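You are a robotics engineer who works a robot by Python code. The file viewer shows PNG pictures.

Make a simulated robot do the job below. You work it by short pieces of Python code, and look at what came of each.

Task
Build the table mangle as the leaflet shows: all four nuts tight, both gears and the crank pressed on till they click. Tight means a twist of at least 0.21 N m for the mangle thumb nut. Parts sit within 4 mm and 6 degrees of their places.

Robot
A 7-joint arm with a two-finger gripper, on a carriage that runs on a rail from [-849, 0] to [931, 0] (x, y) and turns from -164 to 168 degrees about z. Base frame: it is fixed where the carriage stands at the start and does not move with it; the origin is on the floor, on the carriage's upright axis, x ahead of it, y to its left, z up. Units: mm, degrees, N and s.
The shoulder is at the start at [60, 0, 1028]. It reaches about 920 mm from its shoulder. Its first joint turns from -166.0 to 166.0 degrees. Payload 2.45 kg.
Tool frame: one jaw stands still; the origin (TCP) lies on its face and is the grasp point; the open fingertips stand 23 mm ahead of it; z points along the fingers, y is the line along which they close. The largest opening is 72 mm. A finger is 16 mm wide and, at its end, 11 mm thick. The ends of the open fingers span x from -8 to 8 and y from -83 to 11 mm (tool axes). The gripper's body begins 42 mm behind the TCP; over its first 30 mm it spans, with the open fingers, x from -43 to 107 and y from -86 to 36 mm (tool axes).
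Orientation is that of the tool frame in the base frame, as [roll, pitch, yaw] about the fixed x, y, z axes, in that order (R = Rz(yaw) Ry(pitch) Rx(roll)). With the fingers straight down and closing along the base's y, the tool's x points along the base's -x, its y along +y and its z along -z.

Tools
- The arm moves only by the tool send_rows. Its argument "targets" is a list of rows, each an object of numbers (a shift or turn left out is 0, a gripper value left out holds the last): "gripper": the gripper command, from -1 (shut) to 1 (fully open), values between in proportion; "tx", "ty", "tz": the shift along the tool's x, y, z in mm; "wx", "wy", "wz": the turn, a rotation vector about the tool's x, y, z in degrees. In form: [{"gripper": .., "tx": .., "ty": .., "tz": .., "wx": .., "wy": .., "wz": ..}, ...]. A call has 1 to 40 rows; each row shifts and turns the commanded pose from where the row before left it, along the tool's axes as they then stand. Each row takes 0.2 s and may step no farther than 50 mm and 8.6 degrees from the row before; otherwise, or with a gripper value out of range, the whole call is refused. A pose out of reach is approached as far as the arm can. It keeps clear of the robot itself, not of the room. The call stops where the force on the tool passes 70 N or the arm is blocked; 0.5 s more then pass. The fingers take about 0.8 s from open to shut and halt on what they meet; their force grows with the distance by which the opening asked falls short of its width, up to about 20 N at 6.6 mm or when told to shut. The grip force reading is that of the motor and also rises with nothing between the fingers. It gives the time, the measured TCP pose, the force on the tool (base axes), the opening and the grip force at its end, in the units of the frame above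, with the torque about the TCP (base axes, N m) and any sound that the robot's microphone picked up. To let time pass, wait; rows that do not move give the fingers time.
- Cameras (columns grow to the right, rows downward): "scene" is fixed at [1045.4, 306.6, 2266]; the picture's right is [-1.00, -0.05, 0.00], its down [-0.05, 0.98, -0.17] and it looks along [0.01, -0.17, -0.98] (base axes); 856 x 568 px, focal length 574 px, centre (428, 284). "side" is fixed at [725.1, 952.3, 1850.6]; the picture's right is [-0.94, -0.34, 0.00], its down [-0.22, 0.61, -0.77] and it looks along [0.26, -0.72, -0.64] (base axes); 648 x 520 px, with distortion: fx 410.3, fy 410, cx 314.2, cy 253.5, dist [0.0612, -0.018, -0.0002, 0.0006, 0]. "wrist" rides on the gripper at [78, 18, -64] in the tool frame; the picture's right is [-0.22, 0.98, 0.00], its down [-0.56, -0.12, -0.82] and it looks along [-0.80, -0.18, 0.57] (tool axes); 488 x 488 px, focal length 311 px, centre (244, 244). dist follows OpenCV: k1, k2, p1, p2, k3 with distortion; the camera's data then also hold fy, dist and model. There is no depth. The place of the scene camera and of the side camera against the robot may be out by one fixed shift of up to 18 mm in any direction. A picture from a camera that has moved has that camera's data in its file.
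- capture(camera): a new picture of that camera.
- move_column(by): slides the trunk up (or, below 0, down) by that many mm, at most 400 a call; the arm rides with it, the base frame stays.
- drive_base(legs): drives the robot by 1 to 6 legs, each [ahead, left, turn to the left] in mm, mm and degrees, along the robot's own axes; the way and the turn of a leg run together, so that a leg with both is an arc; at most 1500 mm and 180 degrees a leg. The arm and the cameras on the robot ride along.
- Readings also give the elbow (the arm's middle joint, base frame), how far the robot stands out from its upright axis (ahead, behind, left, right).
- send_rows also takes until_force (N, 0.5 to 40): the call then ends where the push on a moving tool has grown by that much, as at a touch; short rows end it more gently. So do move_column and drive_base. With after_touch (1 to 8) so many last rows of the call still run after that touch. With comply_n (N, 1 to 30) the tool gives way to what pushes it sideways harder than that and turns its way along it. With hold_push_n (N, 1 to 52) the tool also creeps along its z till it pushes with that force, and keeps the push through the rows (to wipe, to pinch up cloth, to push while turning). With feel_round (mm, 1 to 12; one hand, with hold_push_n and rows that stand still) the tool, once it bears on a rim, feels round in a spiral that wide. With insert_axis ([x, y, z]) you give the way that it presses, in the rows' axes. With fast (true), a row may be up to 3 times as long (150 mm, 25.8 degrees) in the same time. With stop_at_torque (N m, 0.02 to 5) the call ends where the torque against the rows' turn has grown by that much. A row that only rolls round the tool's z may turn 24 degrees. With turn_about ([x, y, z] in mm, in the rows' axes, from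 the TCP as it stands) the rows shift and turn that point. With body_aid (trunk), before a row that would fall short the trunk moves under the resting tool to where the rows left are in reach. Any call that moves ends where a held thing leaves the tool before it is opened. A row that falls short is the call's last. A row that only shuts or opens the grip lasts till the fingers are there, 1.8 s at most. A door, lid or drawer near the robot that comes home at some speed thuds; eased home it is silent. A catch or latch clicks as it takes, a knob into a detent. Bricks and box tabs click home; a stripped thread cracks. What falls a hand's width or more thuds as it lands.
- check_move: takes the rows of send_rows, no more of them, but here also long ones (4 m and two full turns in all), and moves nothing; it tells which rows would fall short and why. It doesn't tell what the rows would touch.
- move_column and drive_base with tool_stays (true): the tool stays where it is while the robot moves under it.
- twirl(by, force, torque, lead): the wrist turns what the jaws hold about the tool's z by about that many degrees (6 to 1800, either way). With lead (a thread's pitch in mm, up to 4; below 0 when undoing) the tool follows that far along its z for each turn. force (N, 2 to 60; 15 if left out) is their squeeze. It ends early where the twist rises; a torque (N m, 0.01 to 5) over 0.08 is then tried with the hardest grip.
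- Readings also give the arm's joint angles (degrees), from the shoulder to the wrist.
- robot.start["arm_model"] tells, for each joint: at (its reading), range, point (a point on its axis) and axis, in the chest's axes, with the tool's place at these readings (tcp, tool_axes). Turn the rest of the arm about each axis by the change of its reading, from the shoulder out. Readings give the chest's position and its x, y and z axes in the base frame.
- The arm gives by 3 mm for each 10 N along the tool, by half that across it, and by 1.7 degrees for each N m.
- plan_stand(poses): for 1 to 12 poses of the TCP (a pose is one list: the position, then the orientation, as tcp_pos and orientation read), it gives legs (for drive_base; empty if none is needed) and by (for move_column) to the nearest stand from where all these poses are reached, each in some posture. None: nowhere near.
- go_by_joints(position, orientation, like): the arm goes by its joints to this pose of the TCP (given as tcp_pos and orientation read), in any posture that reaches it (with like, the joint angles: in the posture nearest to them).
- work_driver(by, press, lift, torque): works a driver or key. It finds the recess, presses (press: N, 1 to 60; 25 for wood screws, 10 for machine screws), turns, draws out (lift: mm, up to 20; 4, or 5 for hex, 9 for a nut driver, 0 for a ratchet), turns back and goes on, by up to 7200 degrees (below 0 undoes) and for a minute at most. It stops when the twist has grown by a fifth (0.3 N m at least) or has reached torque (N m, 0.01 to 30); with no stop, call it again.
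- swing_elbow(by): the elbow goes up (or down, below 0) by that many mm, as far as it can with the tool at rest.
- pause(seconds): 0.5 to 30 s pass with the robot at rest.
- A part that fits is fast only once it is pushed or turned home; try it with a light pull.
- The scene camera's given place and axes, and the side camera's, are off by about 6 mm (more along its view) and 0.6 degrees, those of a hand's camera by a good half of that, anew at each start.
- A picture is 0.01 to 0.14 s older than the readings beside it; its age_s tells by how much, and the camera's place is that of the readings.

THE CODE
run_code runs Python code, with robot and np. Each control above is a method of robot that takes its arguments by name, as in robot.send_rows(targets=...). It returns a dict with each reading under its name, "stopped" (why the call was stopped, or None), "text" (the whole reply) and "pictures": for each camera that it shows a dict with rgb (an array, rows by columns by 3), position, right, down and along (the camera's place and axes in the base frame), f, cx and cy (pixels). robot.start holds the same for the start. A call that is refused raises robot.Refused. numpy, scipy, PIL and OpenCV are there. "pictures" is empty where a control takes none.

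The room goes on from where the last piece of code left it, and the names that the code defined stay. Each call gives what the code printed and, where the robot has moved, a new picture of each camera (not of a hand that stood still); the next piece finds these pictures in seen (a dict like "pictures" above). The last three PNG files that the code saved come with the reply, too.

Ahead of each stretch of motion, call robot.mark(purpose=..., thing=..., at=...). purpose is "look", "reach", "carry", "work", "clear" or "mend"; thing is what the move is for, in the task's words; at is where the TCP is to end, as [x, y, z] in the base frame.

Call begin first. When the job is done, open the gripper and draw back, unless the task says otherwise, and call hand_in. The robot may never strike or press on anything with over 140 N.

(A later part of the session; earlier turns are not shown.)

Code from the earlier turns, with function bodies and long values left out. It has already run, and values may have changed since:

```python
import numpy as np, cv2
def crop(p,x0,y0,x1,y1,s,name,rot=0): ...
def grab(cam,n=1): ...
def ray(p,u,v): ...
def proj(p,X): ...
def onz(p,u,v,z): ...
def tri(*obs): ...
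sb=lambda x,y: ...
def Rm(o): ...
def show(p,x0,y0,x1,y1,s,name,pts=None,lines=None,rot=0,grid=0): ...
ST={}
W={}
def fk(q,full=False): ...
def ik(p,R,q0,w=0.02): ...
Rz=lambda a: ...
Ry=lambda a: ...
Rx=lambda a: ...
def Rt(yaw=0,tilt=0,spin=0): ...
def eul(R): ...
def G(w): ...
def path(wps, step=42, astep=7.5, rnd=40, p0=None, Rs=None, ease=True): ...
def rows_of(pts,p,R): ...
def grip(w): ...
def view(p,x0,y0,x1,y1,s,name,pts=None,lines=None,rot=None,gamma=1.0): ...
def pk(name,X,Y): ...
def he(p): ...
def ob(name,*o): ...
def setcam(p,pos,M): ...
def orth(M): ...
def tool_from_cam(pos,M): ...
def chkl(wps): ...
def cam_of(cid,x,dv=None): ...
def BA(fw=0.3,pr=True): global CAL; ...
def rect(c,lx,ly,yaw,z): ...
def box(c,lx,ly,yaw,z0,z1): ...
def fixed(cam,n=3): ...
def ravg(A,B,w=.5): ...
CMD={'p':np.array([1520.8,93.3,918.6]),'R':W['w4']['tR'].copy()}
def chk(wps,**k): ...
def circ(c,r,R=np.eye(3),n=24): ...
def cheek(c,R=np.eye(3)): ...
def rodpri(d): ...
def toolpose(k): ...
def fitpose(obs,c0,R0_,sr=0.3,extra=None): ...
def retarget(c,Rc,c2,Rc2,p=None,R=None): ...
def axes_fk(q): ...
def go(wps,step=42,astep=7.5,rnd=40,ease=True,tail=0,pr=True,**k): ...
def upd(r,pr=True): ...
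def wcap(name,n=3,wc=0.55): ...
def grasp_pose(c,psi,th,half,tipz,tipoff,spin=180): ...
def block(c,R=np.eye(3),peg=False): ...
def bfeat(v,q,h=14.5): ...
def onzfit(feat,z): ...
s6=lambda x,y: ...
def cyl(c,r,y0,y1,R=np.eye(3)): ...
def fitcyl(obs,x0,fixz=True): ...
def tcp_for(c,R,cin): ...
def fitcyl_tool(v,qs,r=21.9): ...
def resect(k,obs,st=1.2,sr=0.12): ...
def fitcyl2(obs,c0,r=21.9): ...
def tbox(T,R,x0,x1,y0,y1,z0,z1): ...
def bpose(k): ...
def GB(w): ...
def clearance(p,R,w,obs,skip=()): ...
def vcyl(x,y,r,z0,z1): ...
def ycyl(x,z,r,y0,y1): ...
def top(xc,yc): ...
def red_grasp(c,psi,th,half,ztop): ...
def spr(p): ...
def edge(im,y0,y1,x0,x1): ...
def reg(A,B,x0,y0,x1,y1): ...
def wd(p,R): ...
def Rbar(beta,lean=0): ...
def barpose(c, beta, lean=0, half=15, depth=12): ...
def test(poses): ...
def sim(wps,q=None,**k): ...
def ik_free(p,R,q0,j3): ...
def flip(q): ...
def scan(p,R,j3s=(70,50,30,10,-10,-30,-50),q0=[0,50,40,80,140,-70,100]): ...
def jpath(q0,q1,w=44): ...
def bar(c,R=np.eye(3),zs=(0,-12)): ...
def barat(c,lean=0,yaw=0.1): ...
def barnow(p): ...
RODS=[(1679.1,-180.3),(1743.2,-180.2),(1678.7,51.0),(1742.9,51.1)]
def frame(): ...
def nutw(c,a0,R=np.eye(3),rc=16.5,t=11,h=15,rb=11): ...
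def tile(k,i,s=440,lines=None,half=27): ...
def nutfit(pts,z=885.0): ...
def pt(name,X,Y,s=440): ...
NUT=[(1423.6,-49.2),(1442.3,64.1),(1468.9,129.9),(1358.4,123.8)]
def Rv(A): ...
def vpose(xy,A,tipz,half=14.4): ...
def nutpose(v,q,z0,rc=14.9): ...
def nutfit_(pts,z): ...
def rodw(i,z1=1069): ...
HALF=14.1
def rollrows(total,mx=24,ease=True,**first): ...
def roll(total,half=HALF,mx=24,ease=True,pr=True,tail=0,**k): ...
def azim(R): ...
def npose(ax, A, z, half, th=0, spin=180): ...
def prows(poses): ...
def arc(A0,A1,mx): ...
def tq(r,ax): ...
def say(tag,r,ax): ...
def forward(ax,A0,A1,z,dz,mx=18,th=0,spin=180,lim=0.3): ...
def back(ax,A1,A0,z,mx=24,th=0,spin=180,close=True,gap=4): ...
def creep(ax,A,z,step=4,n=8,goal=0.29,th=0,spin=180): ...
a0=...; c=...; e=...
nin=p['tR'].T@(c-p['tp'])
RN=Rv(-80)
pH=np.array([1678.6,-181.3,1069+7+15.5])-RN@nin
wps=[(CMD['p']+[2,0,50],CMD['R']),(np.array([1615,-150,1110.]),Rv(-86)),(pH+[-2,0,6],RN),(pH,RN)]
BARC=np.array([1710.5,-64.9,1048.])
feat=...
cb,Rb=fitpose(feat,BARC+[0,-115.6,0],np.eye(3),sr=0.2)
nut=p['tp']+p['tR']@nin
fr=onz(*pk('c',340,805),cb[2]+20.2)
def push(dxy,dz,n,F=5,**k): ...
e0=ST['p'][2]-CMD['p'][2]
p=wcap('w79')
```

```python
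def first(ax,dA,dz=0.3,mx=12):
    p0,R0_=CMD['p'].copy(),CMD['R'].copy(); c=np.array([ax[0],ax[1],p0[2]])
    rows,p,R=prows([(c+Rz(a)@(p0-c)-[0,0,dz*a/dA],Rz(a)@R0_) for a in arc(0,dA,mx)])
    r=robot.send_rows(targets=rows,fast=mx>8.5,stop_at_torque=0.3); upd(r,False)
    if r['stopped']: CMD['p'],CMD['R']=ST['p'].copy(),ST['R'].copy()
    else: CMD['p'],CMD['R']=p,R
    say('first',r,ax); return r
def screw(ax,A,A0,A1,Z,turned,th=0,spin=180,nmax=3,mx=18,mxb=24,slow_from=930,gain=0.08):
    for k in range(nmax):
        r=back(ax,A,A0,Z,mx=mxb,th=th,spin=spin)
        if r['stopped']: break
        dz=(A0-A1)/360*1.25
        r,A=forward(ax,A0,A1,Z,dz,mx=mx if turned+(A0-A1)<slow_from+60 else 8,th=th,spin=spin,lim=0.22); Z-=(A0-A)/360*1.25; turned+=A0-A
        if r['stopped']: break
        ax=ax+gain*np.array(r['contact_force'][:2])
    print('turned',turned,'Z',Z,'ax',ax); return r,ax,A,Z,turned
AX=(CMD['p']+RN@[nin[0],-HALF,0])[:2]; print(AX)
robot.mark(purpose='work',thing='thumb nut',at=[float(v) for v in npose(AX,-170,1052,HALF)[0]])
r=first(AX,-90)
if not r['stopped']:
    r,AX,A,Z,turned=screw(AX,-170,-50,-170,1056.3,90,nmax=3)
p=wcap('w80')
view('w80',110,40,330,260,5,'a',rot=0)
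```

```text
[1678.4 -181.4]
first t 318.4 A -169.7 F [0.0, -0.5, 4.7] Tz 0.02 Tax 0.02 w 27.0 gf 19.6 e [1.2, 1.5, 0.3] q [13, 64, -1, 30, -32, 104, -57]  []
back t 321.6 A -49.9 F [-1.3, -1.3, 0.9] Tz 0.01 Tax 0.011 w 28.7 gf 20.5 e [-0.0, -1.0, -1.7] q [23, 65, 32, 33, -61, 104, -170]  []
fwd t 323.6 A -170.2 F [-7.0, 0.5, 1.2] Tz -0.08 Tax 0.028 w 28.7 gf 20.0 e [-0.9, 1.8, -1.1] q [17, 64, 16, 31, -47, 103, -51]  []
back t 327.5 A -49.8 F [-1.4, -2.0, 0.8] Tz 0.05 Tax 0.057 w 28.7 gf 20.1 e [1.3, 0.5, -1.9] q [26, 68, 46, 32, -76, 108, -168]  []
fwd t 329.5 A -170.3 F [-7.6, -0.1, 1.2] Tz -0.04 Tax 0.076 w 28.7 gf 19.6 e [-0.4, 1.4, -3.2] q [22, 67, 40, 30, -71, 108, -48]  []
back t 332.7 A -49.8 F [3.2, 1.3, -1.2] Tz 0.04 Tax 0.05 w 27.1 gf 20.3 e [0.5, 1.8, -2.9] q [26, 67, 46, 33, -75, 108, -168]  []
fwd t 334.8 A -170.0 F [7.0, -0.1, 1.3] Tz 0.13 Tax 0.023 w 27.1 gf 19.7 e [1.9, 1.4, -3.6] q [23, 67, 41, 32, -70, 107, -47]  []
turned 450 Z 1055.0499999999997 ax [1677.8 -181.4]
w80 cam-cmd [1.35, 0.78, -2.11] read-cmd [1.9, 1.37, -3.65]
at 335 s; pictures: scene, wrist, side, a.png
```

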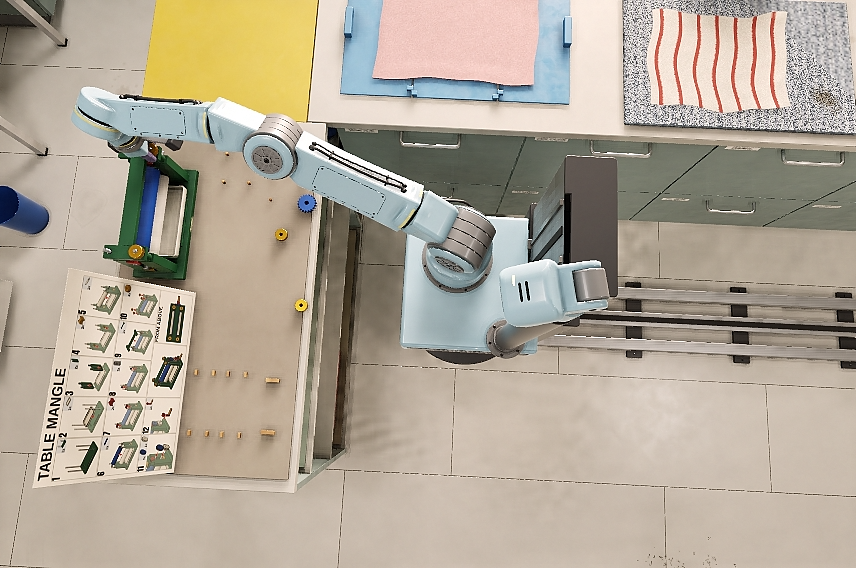

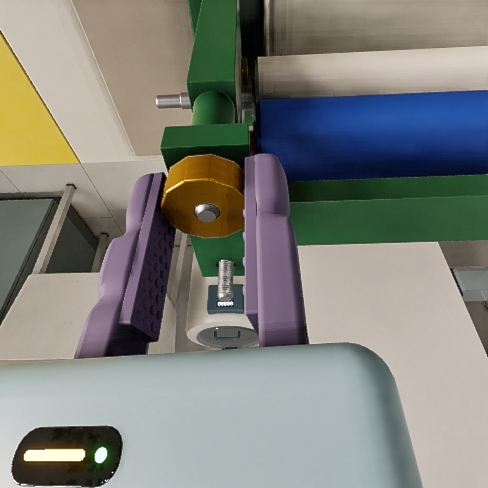

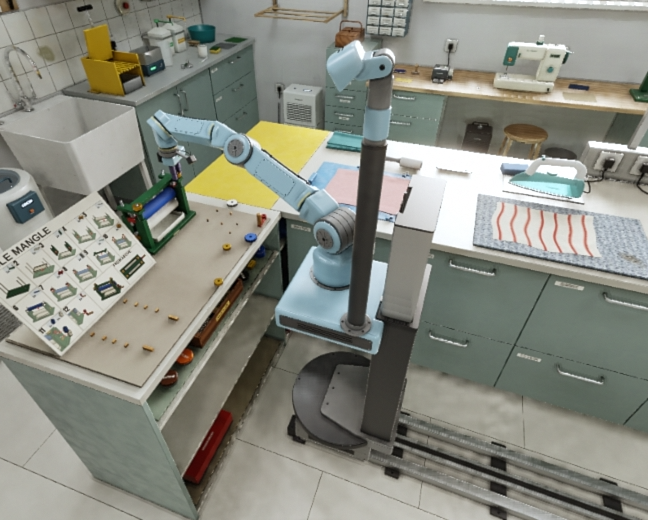

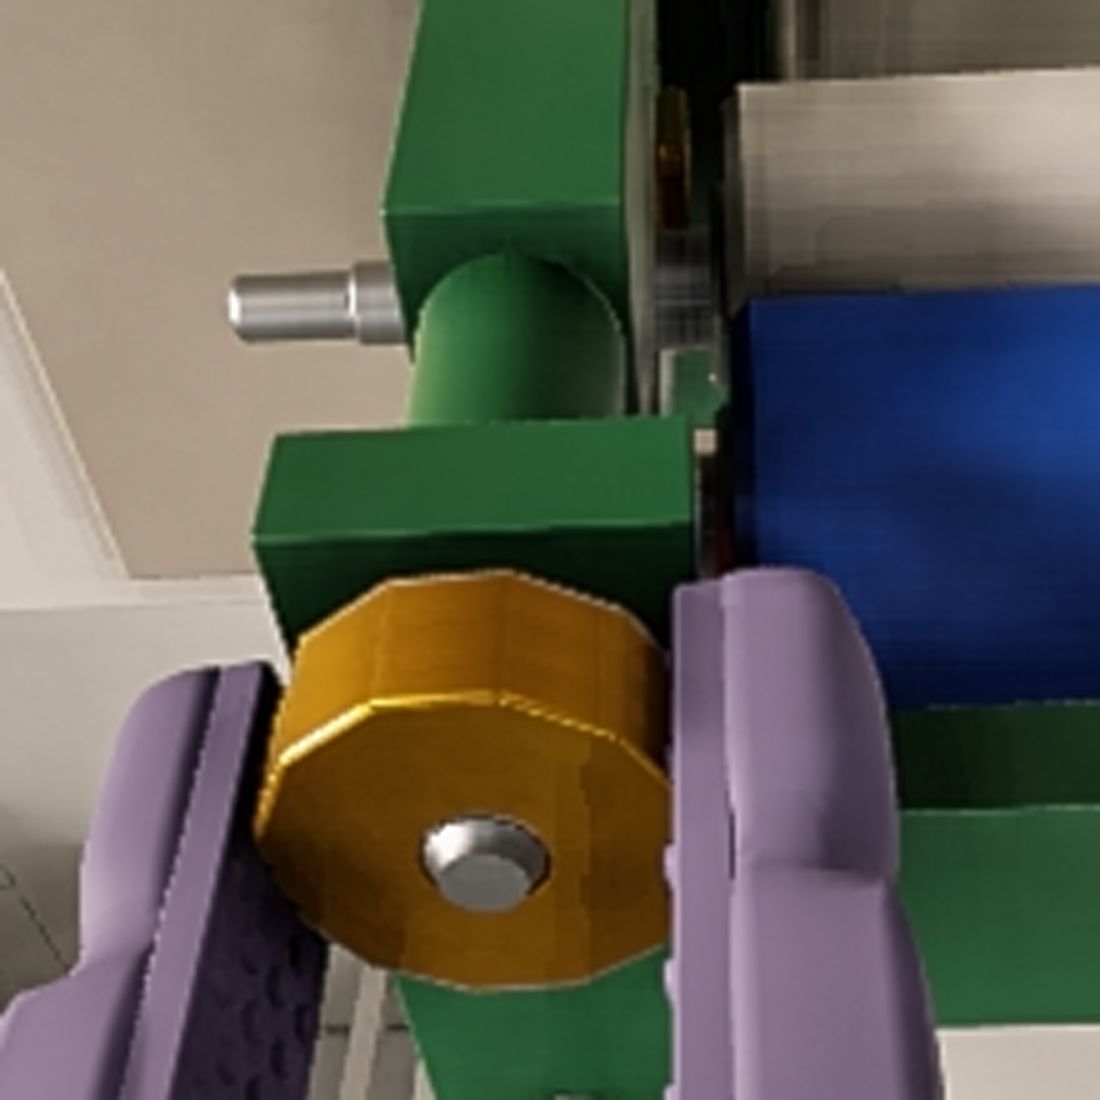

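```python
r,AX,A,Z,turned=screw(AX,A,-50,-170,1057.6,turned,nmax=7,gain=0.04,slow_from=960)
p=wcap('w81')
view('w81',110,40,330,260,5,'a',rot=0)
```

```text
back t 338.0 A -49.7 F [-1.4, -2.5, 0.1] Tz -0.01 Tax 0.0 w 28.8 gf 20.3 e [1.8, 0.4, -4.0] q [26, 68, 46, 32, -76, 109, -169]  []
fwd t 340.1 A -170.3 F [-4.8, 0.5, 0.5] Tz -0.02 Tax 0.052 w 28.8 gf 20.2 e [1.0, 1.2, -2.4] q [22, 67, 40, 31, -70, 108, -48]  []
back t 343.4 A -49.8 F [0.8, -0.8, -0.1] Tz 0.02 Tax 0.034 w 28.8 gf 19.7 e [0.9, 1.6, -2.2] q [26, 67, 46, 33, -76, 108, -168]  []
fwd t 345.5 A -169.8 F [4.3, 0.4, -0.3] Tz 0.02 Tax -0.048 w 28.8 gf 19.6 e [1.0, 1.9, -2.7] q [22, 66, 36, 31, -67, 107, -48]  []
back t 349.4 A -49.8 F [5.6, -0.2, 1.3] Tz 0.03 Tax 0.075 w 27.0 gf 19.6 e [1.9, 1.3, -3.2] q [26, 67, 44, 33, -74, 108, -168]  []
fwd t 351.3 A -170.2 F [3.4, -0.9, 0.5] Tz 0.08 Tax 0.03 w 27.0 gf 20.4 e [0.5, 1.2, -3.8] q [23, 67, 42, 31, -72, 108, -47]  []
back t 354.1 A -49.8 F [-1.5, -0.7, -0.1] Tz 0.03 Tax 0.026 w 29.0 gf 20.3 e [-0.0, 1.6, -2.8] q [26, 68, 49, 33, -79, 109, -168]  []
fwd t 356.1 A -169.8 F [2.8, -0.4, 0.5] Tz 0.06 Tax 0.02 w 29.0 gf 19.6 e [0.9, 0.8, -3.4] q [23, 67, 42, 31, -72, 108, -48]  []
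back t 358.9 A -49.7 F [-0.5, 0.8, 0.4] Tz 0.03 Tax 0.018 w 29.0 gf 19.9 e [0.1, 1.9, -2.7] q [26, 67, 47, 33, -77, 108, -168]  []
fwd t 362.4 A -169.6 F [6.8, -1.2, 0.6] Tz 0.12 Tax 0.01 w 29.0 gf 20.4 e [1.7, 2.4, -4.2] q [22, 66, 40, 32, -70, 107, -47]  []
back t 365.7 A -49.8 F [2.7, 0.9, 0.3] Tz 0.03 Tax 0.037 w 27.0 gf 20.0 e [-0.1, 2.8, -4.2] q [26, 67, 45, 33, -75, 108, -168]  []
fwd t 367.5 A -90.6 F [1.0, -0.7, -0.1] Tz -0.28 Tax -0.271 w 27.0 gf 20.0 e [0.3, 0.8, -3.1] q [26, 65, 46, 37, -74, 105, -124] stopped in row 7: the torque grew by the amount asked; the commanded p []
turned 1090.6 Z 1055.375694444444 ax [1678.3 -181.4]
w81 cam-cmd [1.58, 2.39, -2.95] read-cmd [0.29, 0.78, -3.08]
at 368 s; pictures: scene, wrist, side, a.png
```

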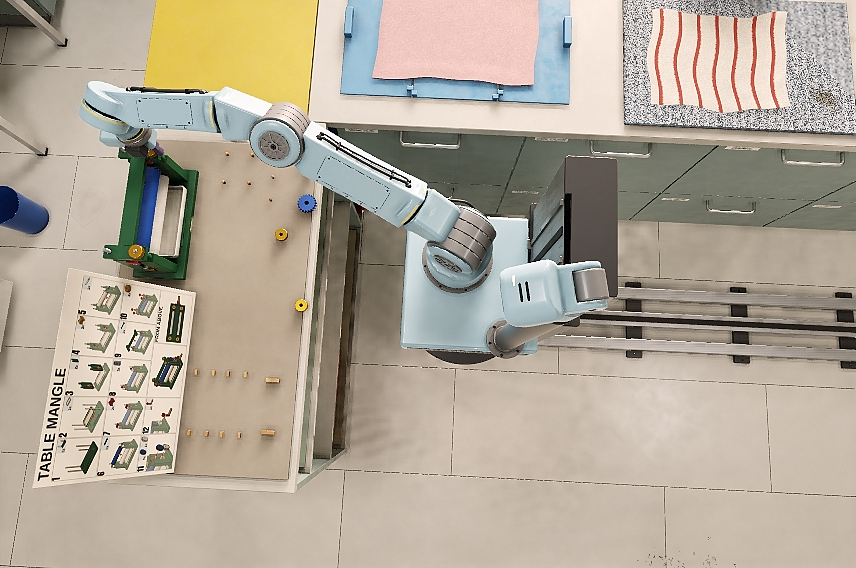

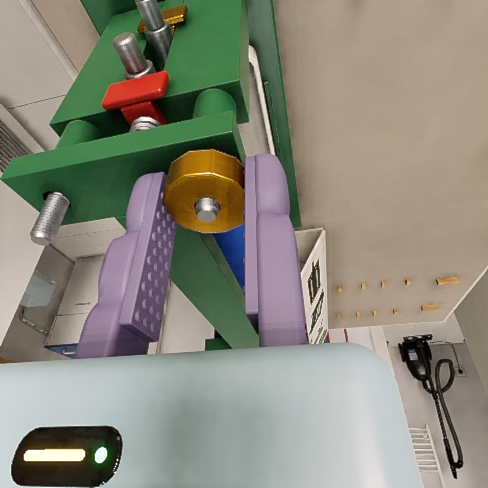

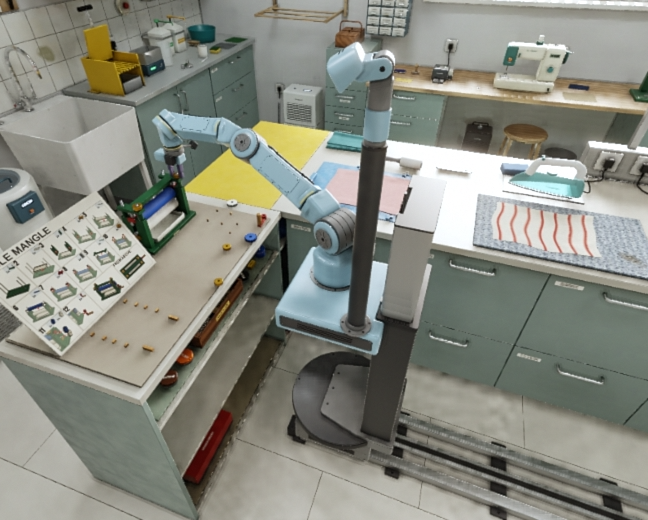

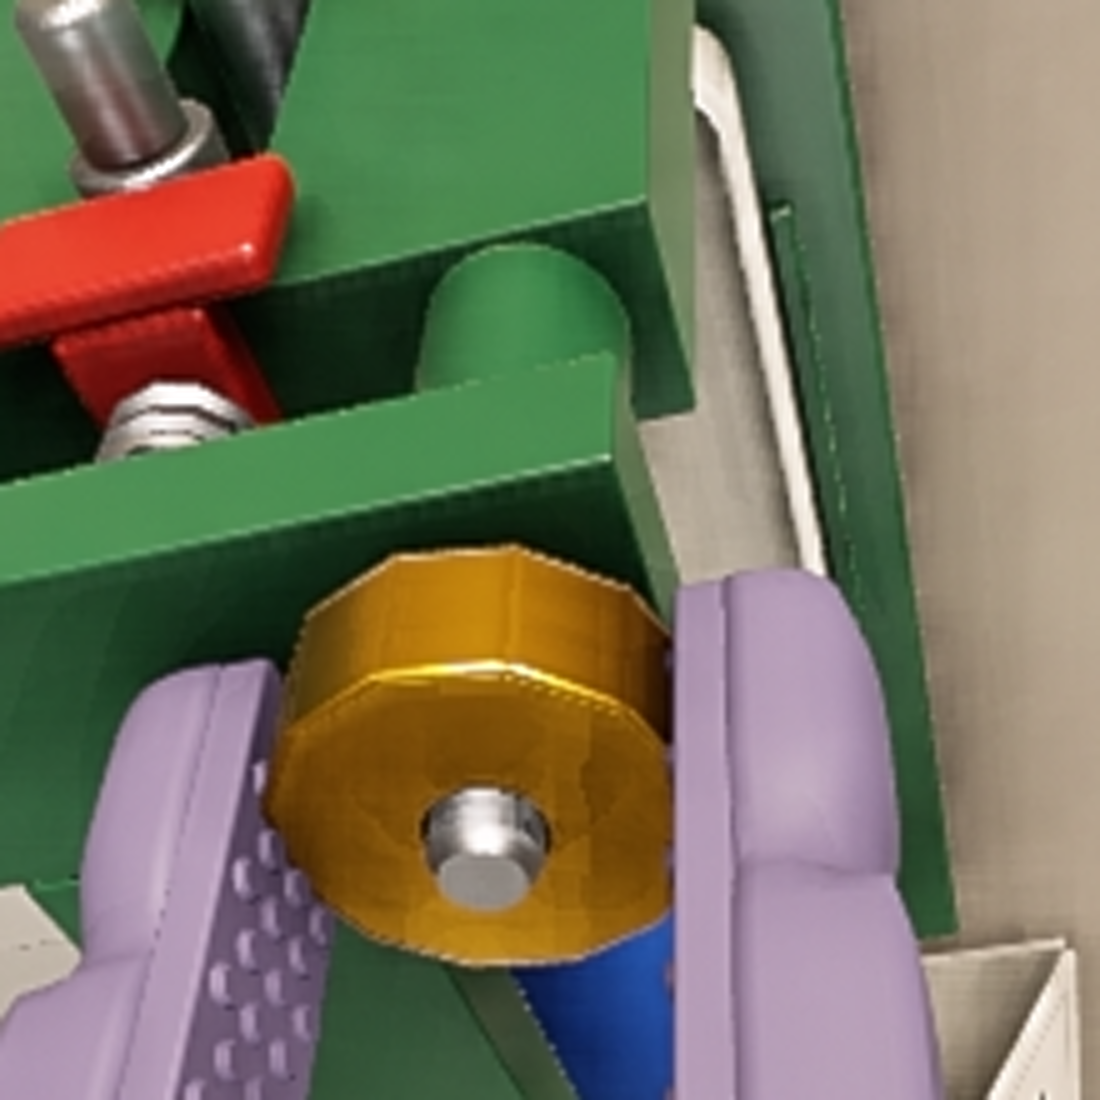

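```python
r,A=creep(AX,A,Z,step=3,n=8,goal=0.30)
```

```text
creep t 368.0 A -92.1 F [1.0, -1.2, 0.2] Tz 0.28 Tax 0.295 w 27.0 gf 19.6 e [0.3, 0.5, -3.1] q [26, 65, 45, 37, -73, 105, -122]  []
creep t 368.6 A -94.9 F [0.8, -2.9, -0.5] Tz 0.36 Tax 0.392 w 27.0 gf 20.3 e [1.7, 2.4, -2.9] q [26, 65, 45, 38, -73, 105, -119]  []
at 369 s; pictures: scene, wrist, side
```

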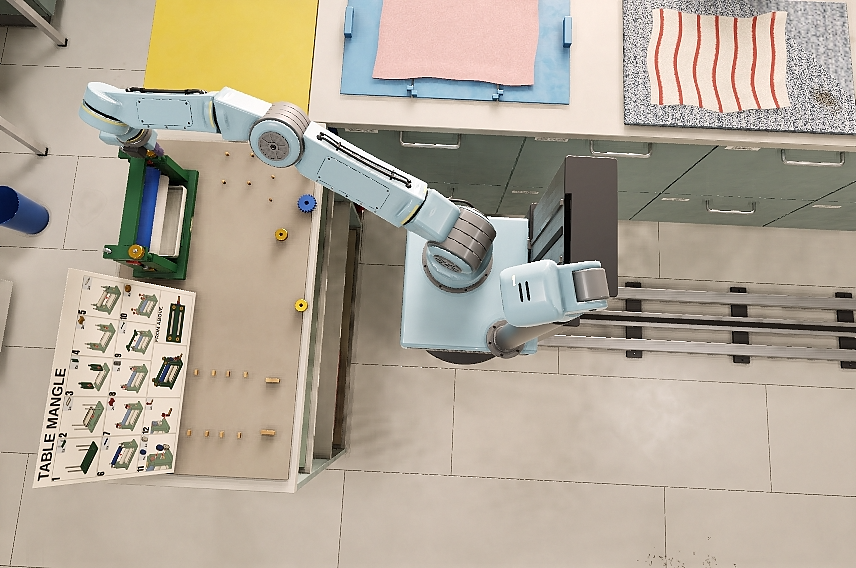

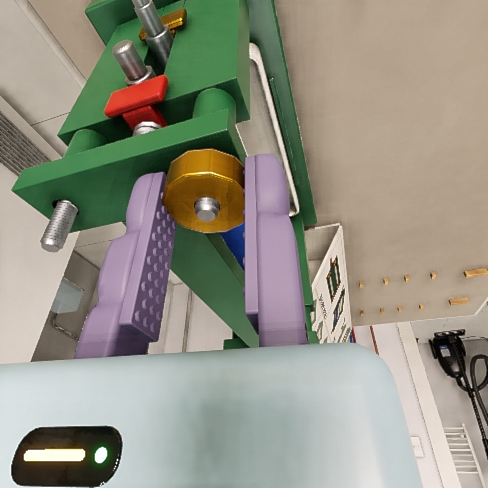

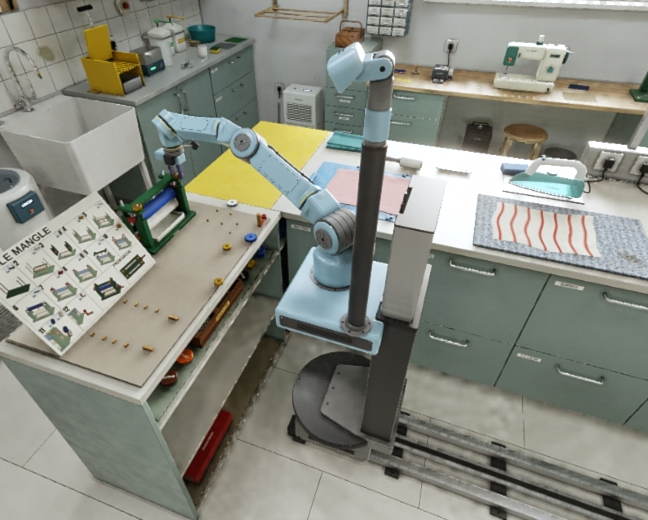

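```python
barpts=np.array([[x,y,1049.] for x in np.arange(1695,1728,4) for y in np.arange(-165,37,4)]+[[x,y,1049.] for x in np.arange(1666,1757,4) for y in list(np.arange(-196,-164,4))+list(np.arange(35,67,4))])
leaf=np.array([[1621+150*t,y,870+261*t] for t in np.linspace(0.5,1,51) for y in np.arange(105,260,3)])
def nutpts(x,y): return np.concatenate([vcyl(x,y,15,1050,1065),vcyl(x,y,4,1065,1070)])
OBN={'bar':barpts,'leaf':leaf,'nuts':np.concatenate([nutpts(*RODS[0]),nutpts(*RODS[2])])}
for i in (1,3):
  for th in (25,30,35):
    print('rod',i,'th',th)
    for psi in (-75,-60,-45,-30,0,30,45,60,75):
        p_,R_=npose(RODS[i],psi,1052,HALF,th,0); c=clearance(p_,R_,37,OBN,skip=('fix','mov'))
        print('  ',psi,wd(p_,R_),wd(*npose(RODS[i],psi,1057,18,th,0)),wd(*npose(RODS[i],psi,1080,HALF,th,0)),c)
```

```text
rod 1 th 25
   -75 766.5 770.9 772.0 {'bar': ('cam', 27.4), 'leaf': ('cam', 136.0), 'nuts': ('body', 40.5)}
   -60 746.8 750.8 752.5 {'bar': ('cam', 27.3), 'leaf': ('cam', 142.8), 'nuts': ('body', 36.0)}
   -45 729.9 733.1 735.7 {'bar': ('cam', 27.3), 'leaf': ('cam', 165.0), 'nuts': ('body', 35.9)}
   -30 717.2 719.4 723.0 {'bar': ('cam', 38.8), 'leaf': ('cam', 190.9), 'nuts': ('body', 37.8)}
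   0 708.0 708.1 714.0 {'bar': ('cam', 43.6), 'leaf': ('body', 236.2), 'nuts': ('cam', 30.2)}
   30 722.6 720.7 728.4 {'bar': ('cam', 44.5), 'leaf': ('body', 247.3), 'nuts': ('cam', 32.0)}
   45 737.4 735.0 743.1 {'bar': ('cam', 48.3), 'leaf': ('motor', 254.1), 'nuts': ('body', 35.9)}
   60 755.8 753.0 761.4 {'bar': ('cam', 55.8), 'leaf': ('motor', 258.2), 'nuts': ('body', 36.2)}
   75 776.2 773.3 781.6 {'bar': ('body', 57.6), 'leaf': ('motor', 264.4), 'nuts': ('body', 41.8)}
rod 1 th 30
   -75 759.2 763.6 764.4 {'bar': ('cam', 16.7), 'leaf': ('cam', 130.9), 'nuts': ('body', 39.3)}
   -60 735.7 739.7 741.2 {'bar': ('cam', 16.7), 'leaf': ('cam', 137.5), 'nuts': ('body', 33.3)}
   -45 715.7 718.9 721.3 {'bar': ('cam', 16.9), 'leaf': ('cam', 160.6), 'nuts': ('body', 32.3)}
   -30 700.8 703.0 706.5 {'bar': ('cam', 31.9), 'leaf': ('cam', 188.8), 'nuts': ('body', 33.2)}
   0 691.1 691.2 696.9 {'bar': ('cam', 37.6), 'leaf': ('body', 236.7), 'nuts': ('cam', 25.1)}
   30 710.4 708.5 716.0 {'bar': ('cam', 38.7), 'leaf': ('body', 251.2), 'nuts': ('cam', 27.8)}
   45 729.0 726.5 734.5 {'bar': ('cam', 43.3), 'leaf': ('motor', 259.7), 'nuts': ('body', 32.3)}
   60 751.6 748.7 756.9 {'bar': ('cam', 52.4), 'leaf': ('motor', 264.9), 'nuts': ('body', 33.5)}
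   75 776.3 773.3 781.5 {'bar': ('body', 55.0), 'leaf': ('motor', 271.5), 'nuts': ('body', 40.2)}
rod 1 th 35
   -75 752.2 756.7 757.2 {'bar': ('cam', 6.1), 'leaf': ('cam', 127.2), 'nuts': ('body', 37.3)}
   -60 725.1 729.1 730.3 {'bar': ('cam', 6.0), 'leaf': ('cam', 133.0), 'nuts': ('body', 30.9)}
   -45 702.0 705.2 707.3 {'bar': ('cam', 6.7), 'leaf': ('cam', 156.4), 'nuts': ('body', 28.4)}
   -30 684.9 687.1 690.3 {'bar': ('cam', 25.6), 'leaf': ('cam', 186.9), 'nuts': ('body', 28.6)}
   0 674.8 674.7 680.3 {'bar': ('cam', 31.9), 'leaf': ('body', 237.3), 'nuts': ('cam', 21.0)}
   30 698.7 696.7 704.1 {'bar': ('cam', 33.2), 'leaf': ('body', 255.0), 'nuts': ('cam', 24.9)}
   45 721.0 718.4 726.2 {'bar': ('cam', 38.7), 'leaf': ('motor', 265.4), 'nuts': ('body', 28.4)}
   60 747.7 744.7 752.7 {'bar': ('cam', 49.3), 'leaf': ('motor', 271.6), 'nuts': ('body', 31.2)}
   75 776.5 773.5 781.3 {'bar': ('body', 52.4), 'leaf': ('motor', 278.7), 'nuts': ('body', 38.2)}
rod 3 th 25
   -75 771.1 775.8 776.5 {'bar': ('body', 57.4), 'leaf': ('body', 0.0), 'nuts': ('body', 40.5)}
   -60 750.1 754.7 755.8 {'bar': ('body', 56.8), 'leaf': ('body', 0.0), 'nuts': ('body', 36.0)}
   -45 730.2 734.3 736.0 {'bar': ('body', 56.8), 'leaf': ('body', 0.5), 'nuts': ('body', 35.9)}
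   -30 712.8 716.1 718.7 {'bar': ('body', 56.8), 'leaf': ('body', 7.1), 'nuts': ('body', 37.9)}
   0 690.9 692.3 697.0 {'bar': ('cam', 43.8), 'leaf': ('body', 23.3), 'nuts': ('cam', 30.2)}
   30 691.8 691.1 697.9 {'bar': ('cam', 44.6), 'leaf': ('motor', 31.4), 'nuts': ('cam', 31.9)}
   45 701.1 699.5 707.2 {'bar': ('cam', 48.3), 'leaf': ('motor', 37.8), 'nuts': ('body', 35.9)}
   60 715.4 713.0 721.3 {'bar': ('cam', 37.7), 'leaf': ('motor', 41.7), 'nuts': ('body', 36.2)}
   75 733.3 730.5 739.0 {'bar': ('cam', 27.3), 'leaf': ('motor', 42.2), 'nuts': ('body', 41.8)}
rod 3 th 30
   -75 768.5 773.2 773.7 {'bar': ('body', 54.7), 'leaf': ('body', 0.0), 'nuts': ('body', 39.3)}
   -60 743.5 748.0 748.8 {'bar': ('body', 53.3), 'leaf': ('body', 0.0), 'nuts': ('body', 33.2)}
   -45 719.7 723.7 725.2 {'bar': ('body', 53.3), 'leaf': ('body', 0.5), 'nuts': ('body', 32.3)}
   -30 699.0 702.3 704.7 {'bar': ('body', 53.3), 'leaf': ('body', 7.9), 'nuts': ('body', 33.2)}
   0 673.6 674.9 679.5 {'bar': ('cam', 37.8), 'leaf': ('body', 28.3), 'nuts': ('cam', 25.1)}
   30 676.4 675.5 682.3 {'bar': ('cam', 38.8), 'leaf': ('motor', 38.3), 'nuts': ('cam', 27.7)}
   45 688.5 686.7 694.3 {'bar': ('cam', 43.3), 'leaf': ('motor', 44.9), 'nuts': ('body', 32.3)}
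   60 706.4 703.9 712.0 {'bar': ('cam', 31.2), 'leaf': ('motor', 48.9), 'nuts': ('body', 33.5)}
   75 728.5 725.6 734.0 {'bar': ('cam', 16.8), 'leaf': ('motor', 49.3), 'nuts': ('body', 40.2)}
rod 3 th 35
   -75 766.2 770.9 771.1 {'bar': ('body', 52.1), 'leaf': ('body', 0.0), 'nuts': ('body', 37.3)}
   -60 737.2 741.6 742.2 {'bar': ('body', 49.4), 'leaf': ('body', 0.0), 'nuts': ('body', 30.8)}
   -45 709.6 713.6 714.9 {'bar': ('body', 49.4), 'leaf': ('body', 1.2), 'nuts': ('body', 28.4)}
   -30 685.6 689.0 691.1 {'bar': ('body', 49.4), 'leaf': ('body', 9.9), 'nuts': ('body', 28.6)}
   0 656.8 658.1 662.5 {'bar': ('cam', 32.1), 'leaf': ('body', 33.1), 'nuts': ('cam', 20.9)}
   30 661.4 660.5 667.1 {'bar': ('cam', 33.2), 'leaf': ('motor', 45.1), 'nuts': ('cam', 24.8)}
   45 676.3 674.4 681.8 {'bar': ('cam', 38.7), 'leaf': ('motor', 51.8), 'nuts': ('body', 28.4)}
   60 697.8 695.2 703.2 {'bar': ('cam', 25.6), 'leaf': ('motor', 56.0), 'nuts': ('body', 31.2)}
   75 723.9 721.0 729.1 {'bar': ('cam', 6.0), 'leaf': ('motor', 56.4), 'nuts': ('body', 38.2)}
at 369 s; pictures: none, as the robot has not moved
```

```python
TH=33
def rel(): 
    return [npose(AX,A,Z+1,18)+(38,),npose(AX,A-3,1084,18)+(38,)]
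for psi in (0.7,-29.3,30.7):
    pg,Rg=npose(NUT[0],psi,873,17.7,TH,0); pre=pg+[0,0,26]
    wps=rel()+[(np.array([1600,-150,1105.]),Rv(A-25),40),(pre+[12,-5,60],Rt(psi+8,TH-5,0),40),(pre,Rg,40)]
    pH,RH=npose(RODS[1],10,1078,HALF,TH,0)
    w2=wps+[(pg,Rg),(pg+[0,0,50],Rg),(np.array([1640,-150,1112.]),Rt(8,TH,0)),(pH,RH)]
    print(psi); print(np.round(sim(w2,rnd=18,astep=8.2))[::3].astype(int)); chk(w2,rnd=18,astep=8.2)
```

```text
0.7
[[  27   63   45   38  -73  107 -117    0]
 [  36   53   49   66  -66   92  -78    0]
 [  48   45   56   98  -57   58  -33    0]
 [  40   33   38  124  -58   15   18    0]
 [  -1   38   -8  140   -5  -36   19    0]
 [   5   32   -4  134  -16  -23   19    0]
 [  30   33   23  114  -32    5   10    0]
 [  39   41   38   89  -34   31  -11    0]
 [  31   56   38   57  -38   51  -26    0]]
26 every row is in reach
-29.3
[[  27   63   45   38  -73  107 -117    0]
 [  36   53   49   65  -66   93  -78    0]
 [  44   46   53   90  -59   66  -36    0]
 [  43   39   47  109  -60   41    7    0]
 [  27   31   28  125  -86   21   74    0]
 [  27   42   36  136 -135   50  129    0]
 [  29   38   36  133 -131   44  124    0]
 [  35   35   35  115  -95   22   77    0]
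 [  49   49   59   90  -69   42   11    0]
 [  38   63   60   57  -66   59  -17    0]]
29 every row is in reach
30.7
[[  27   63   45   38  -73  107 -117    0]
 [  36   53   50   66  -66   92  -78    0]
 [  52   47   60  100  -56   57  -44    0]
 [  52   39   50  128  -53   12   -9    0]
 [  31   41   20  137  -25  -26  -11    0]
 [  43   36   36  125  -32   -2   -9    0]
 [  44   39   41  105  -32   19  -12    0]
 [  37   45   38   79  -35   38  -17    0]
 [  30   58   37   52  -38   53  -29    0]]
25 every row is in reach
at 369 s; pictures: scene, wrist, side
```

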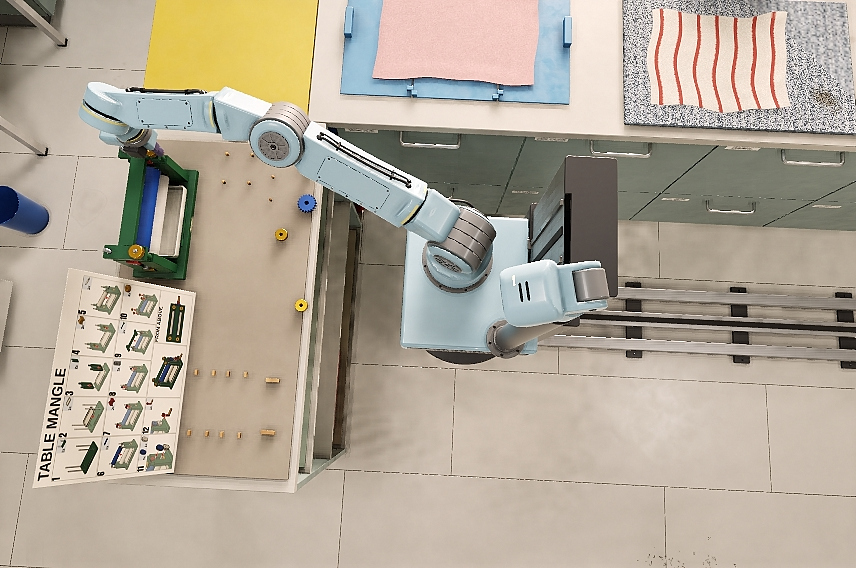

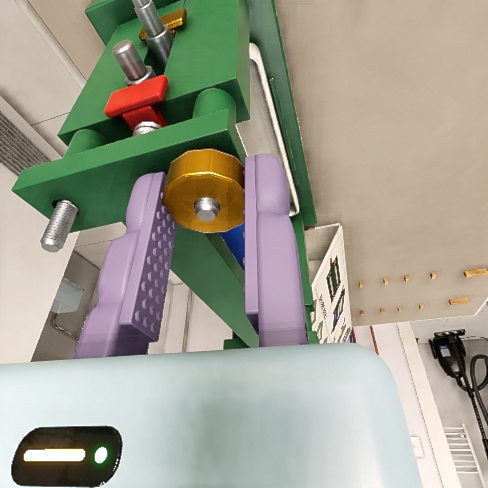

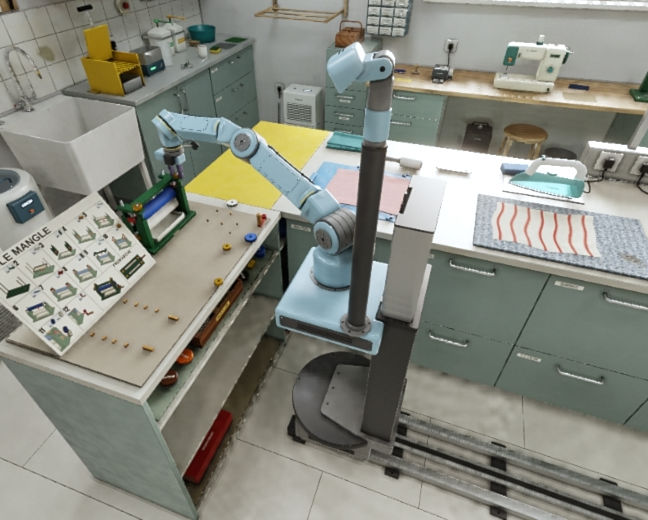

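```python
robot.mark(purpose='clear',thing='thumb nut',at=[float(v) for v in CMD['p']+[0,0,30]])
grip(38)
psi=0.7
pg,Rg=npose(NUT[0],psi,874.5,17.7,TH,0); pre=pg+[0,0,26]
wps=rel()+[(np.array([1600,-150,1105.]),Rv(A-25),40),(pre+[14,-6,60],Rt(psi+8,TH-5,0),40),(pre,Rg,40)]
robot.mark(purpose='reach',thing='thumb nut',at=[float(v) for v in pg])
r=go(wps,rnd=18,astep=7.5)
p=wcap('w82')
view('w82',120,40,340,260,5,'a',lines=nutw([*NUT[0],885.8],-14.3,rc=15,rb=9.5,h=15.5),rot=180)
```

```text
t 369.5 p [1665.7, -177.1, 1075.5] o [-179.9, 0.1, -95.5] F [-1.4, 0.1, -0.4] T [-0.01, 0.02, -0.02] w 38.0 gf 0.0 q [26.4, 65.2, 45.0, 37.5, -72.9, 104.7, -118.6] ['mean force: [-0.02, -0.92, 0.3]']
t 373.8 p [1415.6, -33.3, 921.4] o [179.8, 33.3, -178.4] F [0.0, -0.5, 0.1] T [-0.01, -0.01, -0.01] w 39.7 gf 0.1 q [-10.4, 41.0, -19.7, 139.9, -14.0, -42.0, 33.1] []
  cmd [1416.6  -31.6  924.1] reading-cmd [-0.97, -1.72, -2.75] [0.17, -0.3, 1.01]
w82 cam-cmd [-1.14, -1.23, -1.47] read-cmd [-0.97, -1.72, -2.75]
at 374 s; pictures: scene, wrist, side, a.png
```

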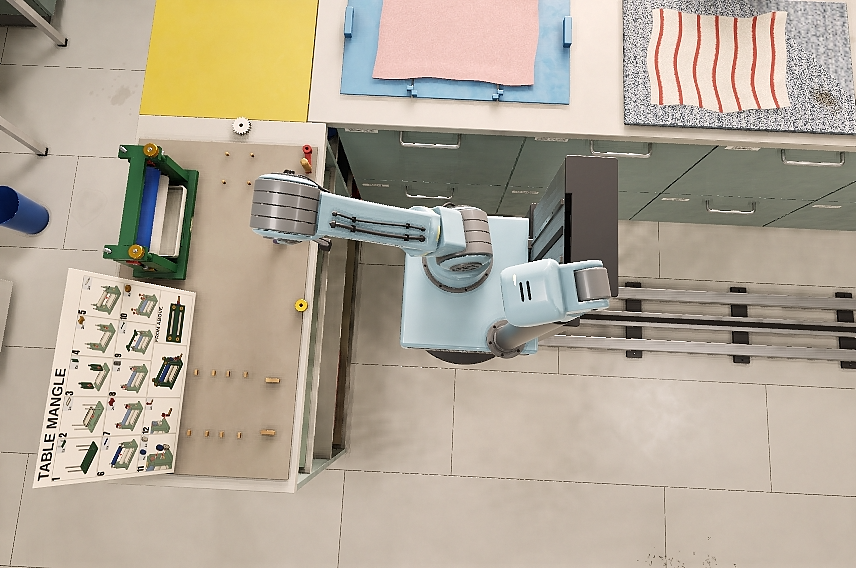

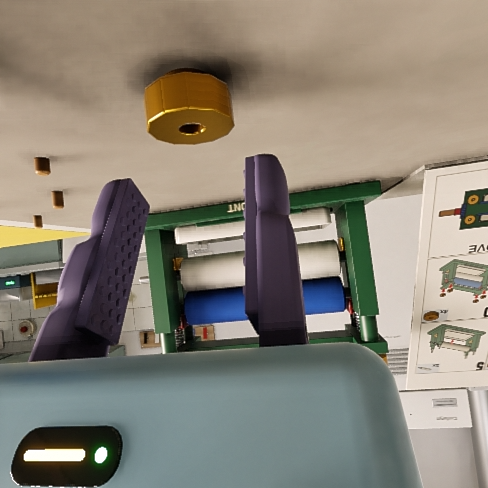

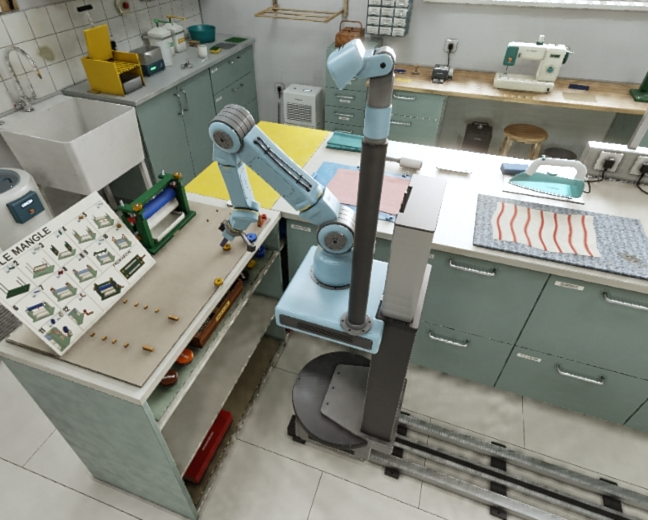

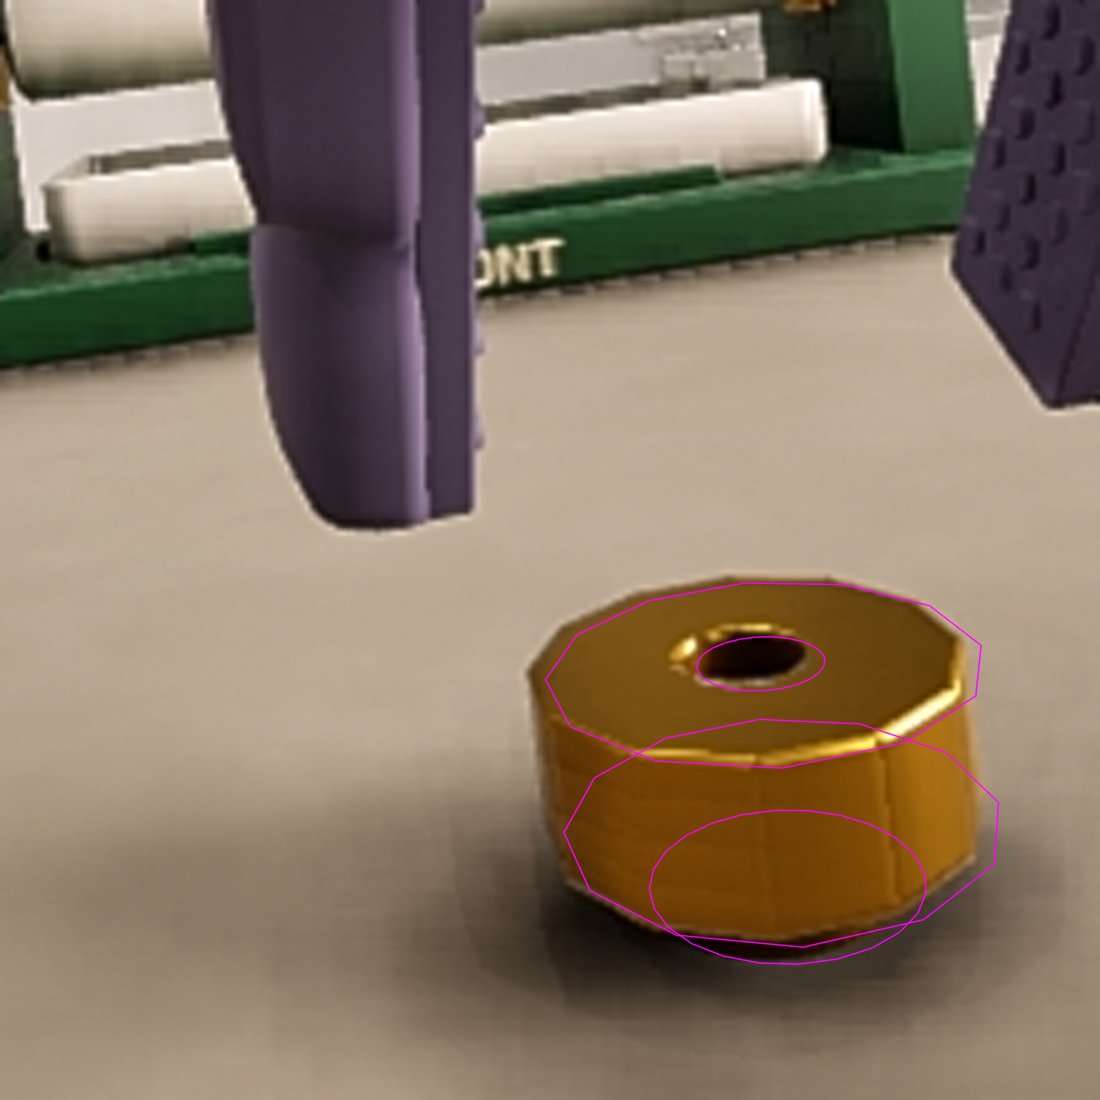

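```python
CMD['p'],CMD['R']=ST['p'].copy(),ST['R'].copy()
pg,Rg=npose((1423.2,-49.1),psi,873.0,17.6,TH,0)
r=go([(pg,Rg)],step=12,until_force=4); print(r['stopped'])
if not r['stopped']:
    r=go([(pg-2.8*Rg[:,1],Rg)],ease=False)
    grip(0)
p=wcap('w83')
view('w83',130,110,290,270,7,'a',lines=nutw([1423.2,-49.1,885.4],-14.3,rc=15,rb=9.5,h=15.5),rot=180)
view('w83',130,110,290,270,7,'b',rot=180,gamma=0.7)
```

```text
t 375.3 p [1416.1, -31.2, 894.8] o [179.9, 32.8, -179.5] F [0.4, -0.3, 0.3] T [0.02, 0.01, 0.0] w 39.7 gf 0.0 q [-10.7, 45.3, -19.1, 139.1, -10.2, -44.8, 33.3] []
  cmd [1416.2  -31.6  896.6] reading-cmd [-0.07, 0.38, -1.85] [0.08, 0.2, -0.15]
None
t 375.8 p [1416.4, -35.4, 896.3] o [179.8, 32.7, -179.5] F [-1.0, 0.3, 1.2] T [-0.05, -0.01, -0.01] w 39.7 gf 0.1 q [-10.2, 45.3, -19.1, 139.0, -10.7, -44.8, 33.3] []
  cmd [1416.2  -34.4  896.6] reading-cmd [0.2, -1.02, -0.35] [0.16, 0.3, -0.09]
t 376.6 p [1416.4, -35.2, 896.2] o [179.9, 32.7, -179.5] F [0.0, 0.4, -0.4] T [-0.02, -0.01, 0.01] w 28.0 gf 19.4 q [-10.2, 45.3, -19.1, 139.0, -10.7, -44.9, 33.3] ['mean force: [-0.06, -0.12, 0.05]']
w83 cam-cmd [-0.69, 0.12, 1.17] read-cmd [0.2, -0.82, -0.45]
at 377 s; pictures: scene, wrist, side, a.png, b.png
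```

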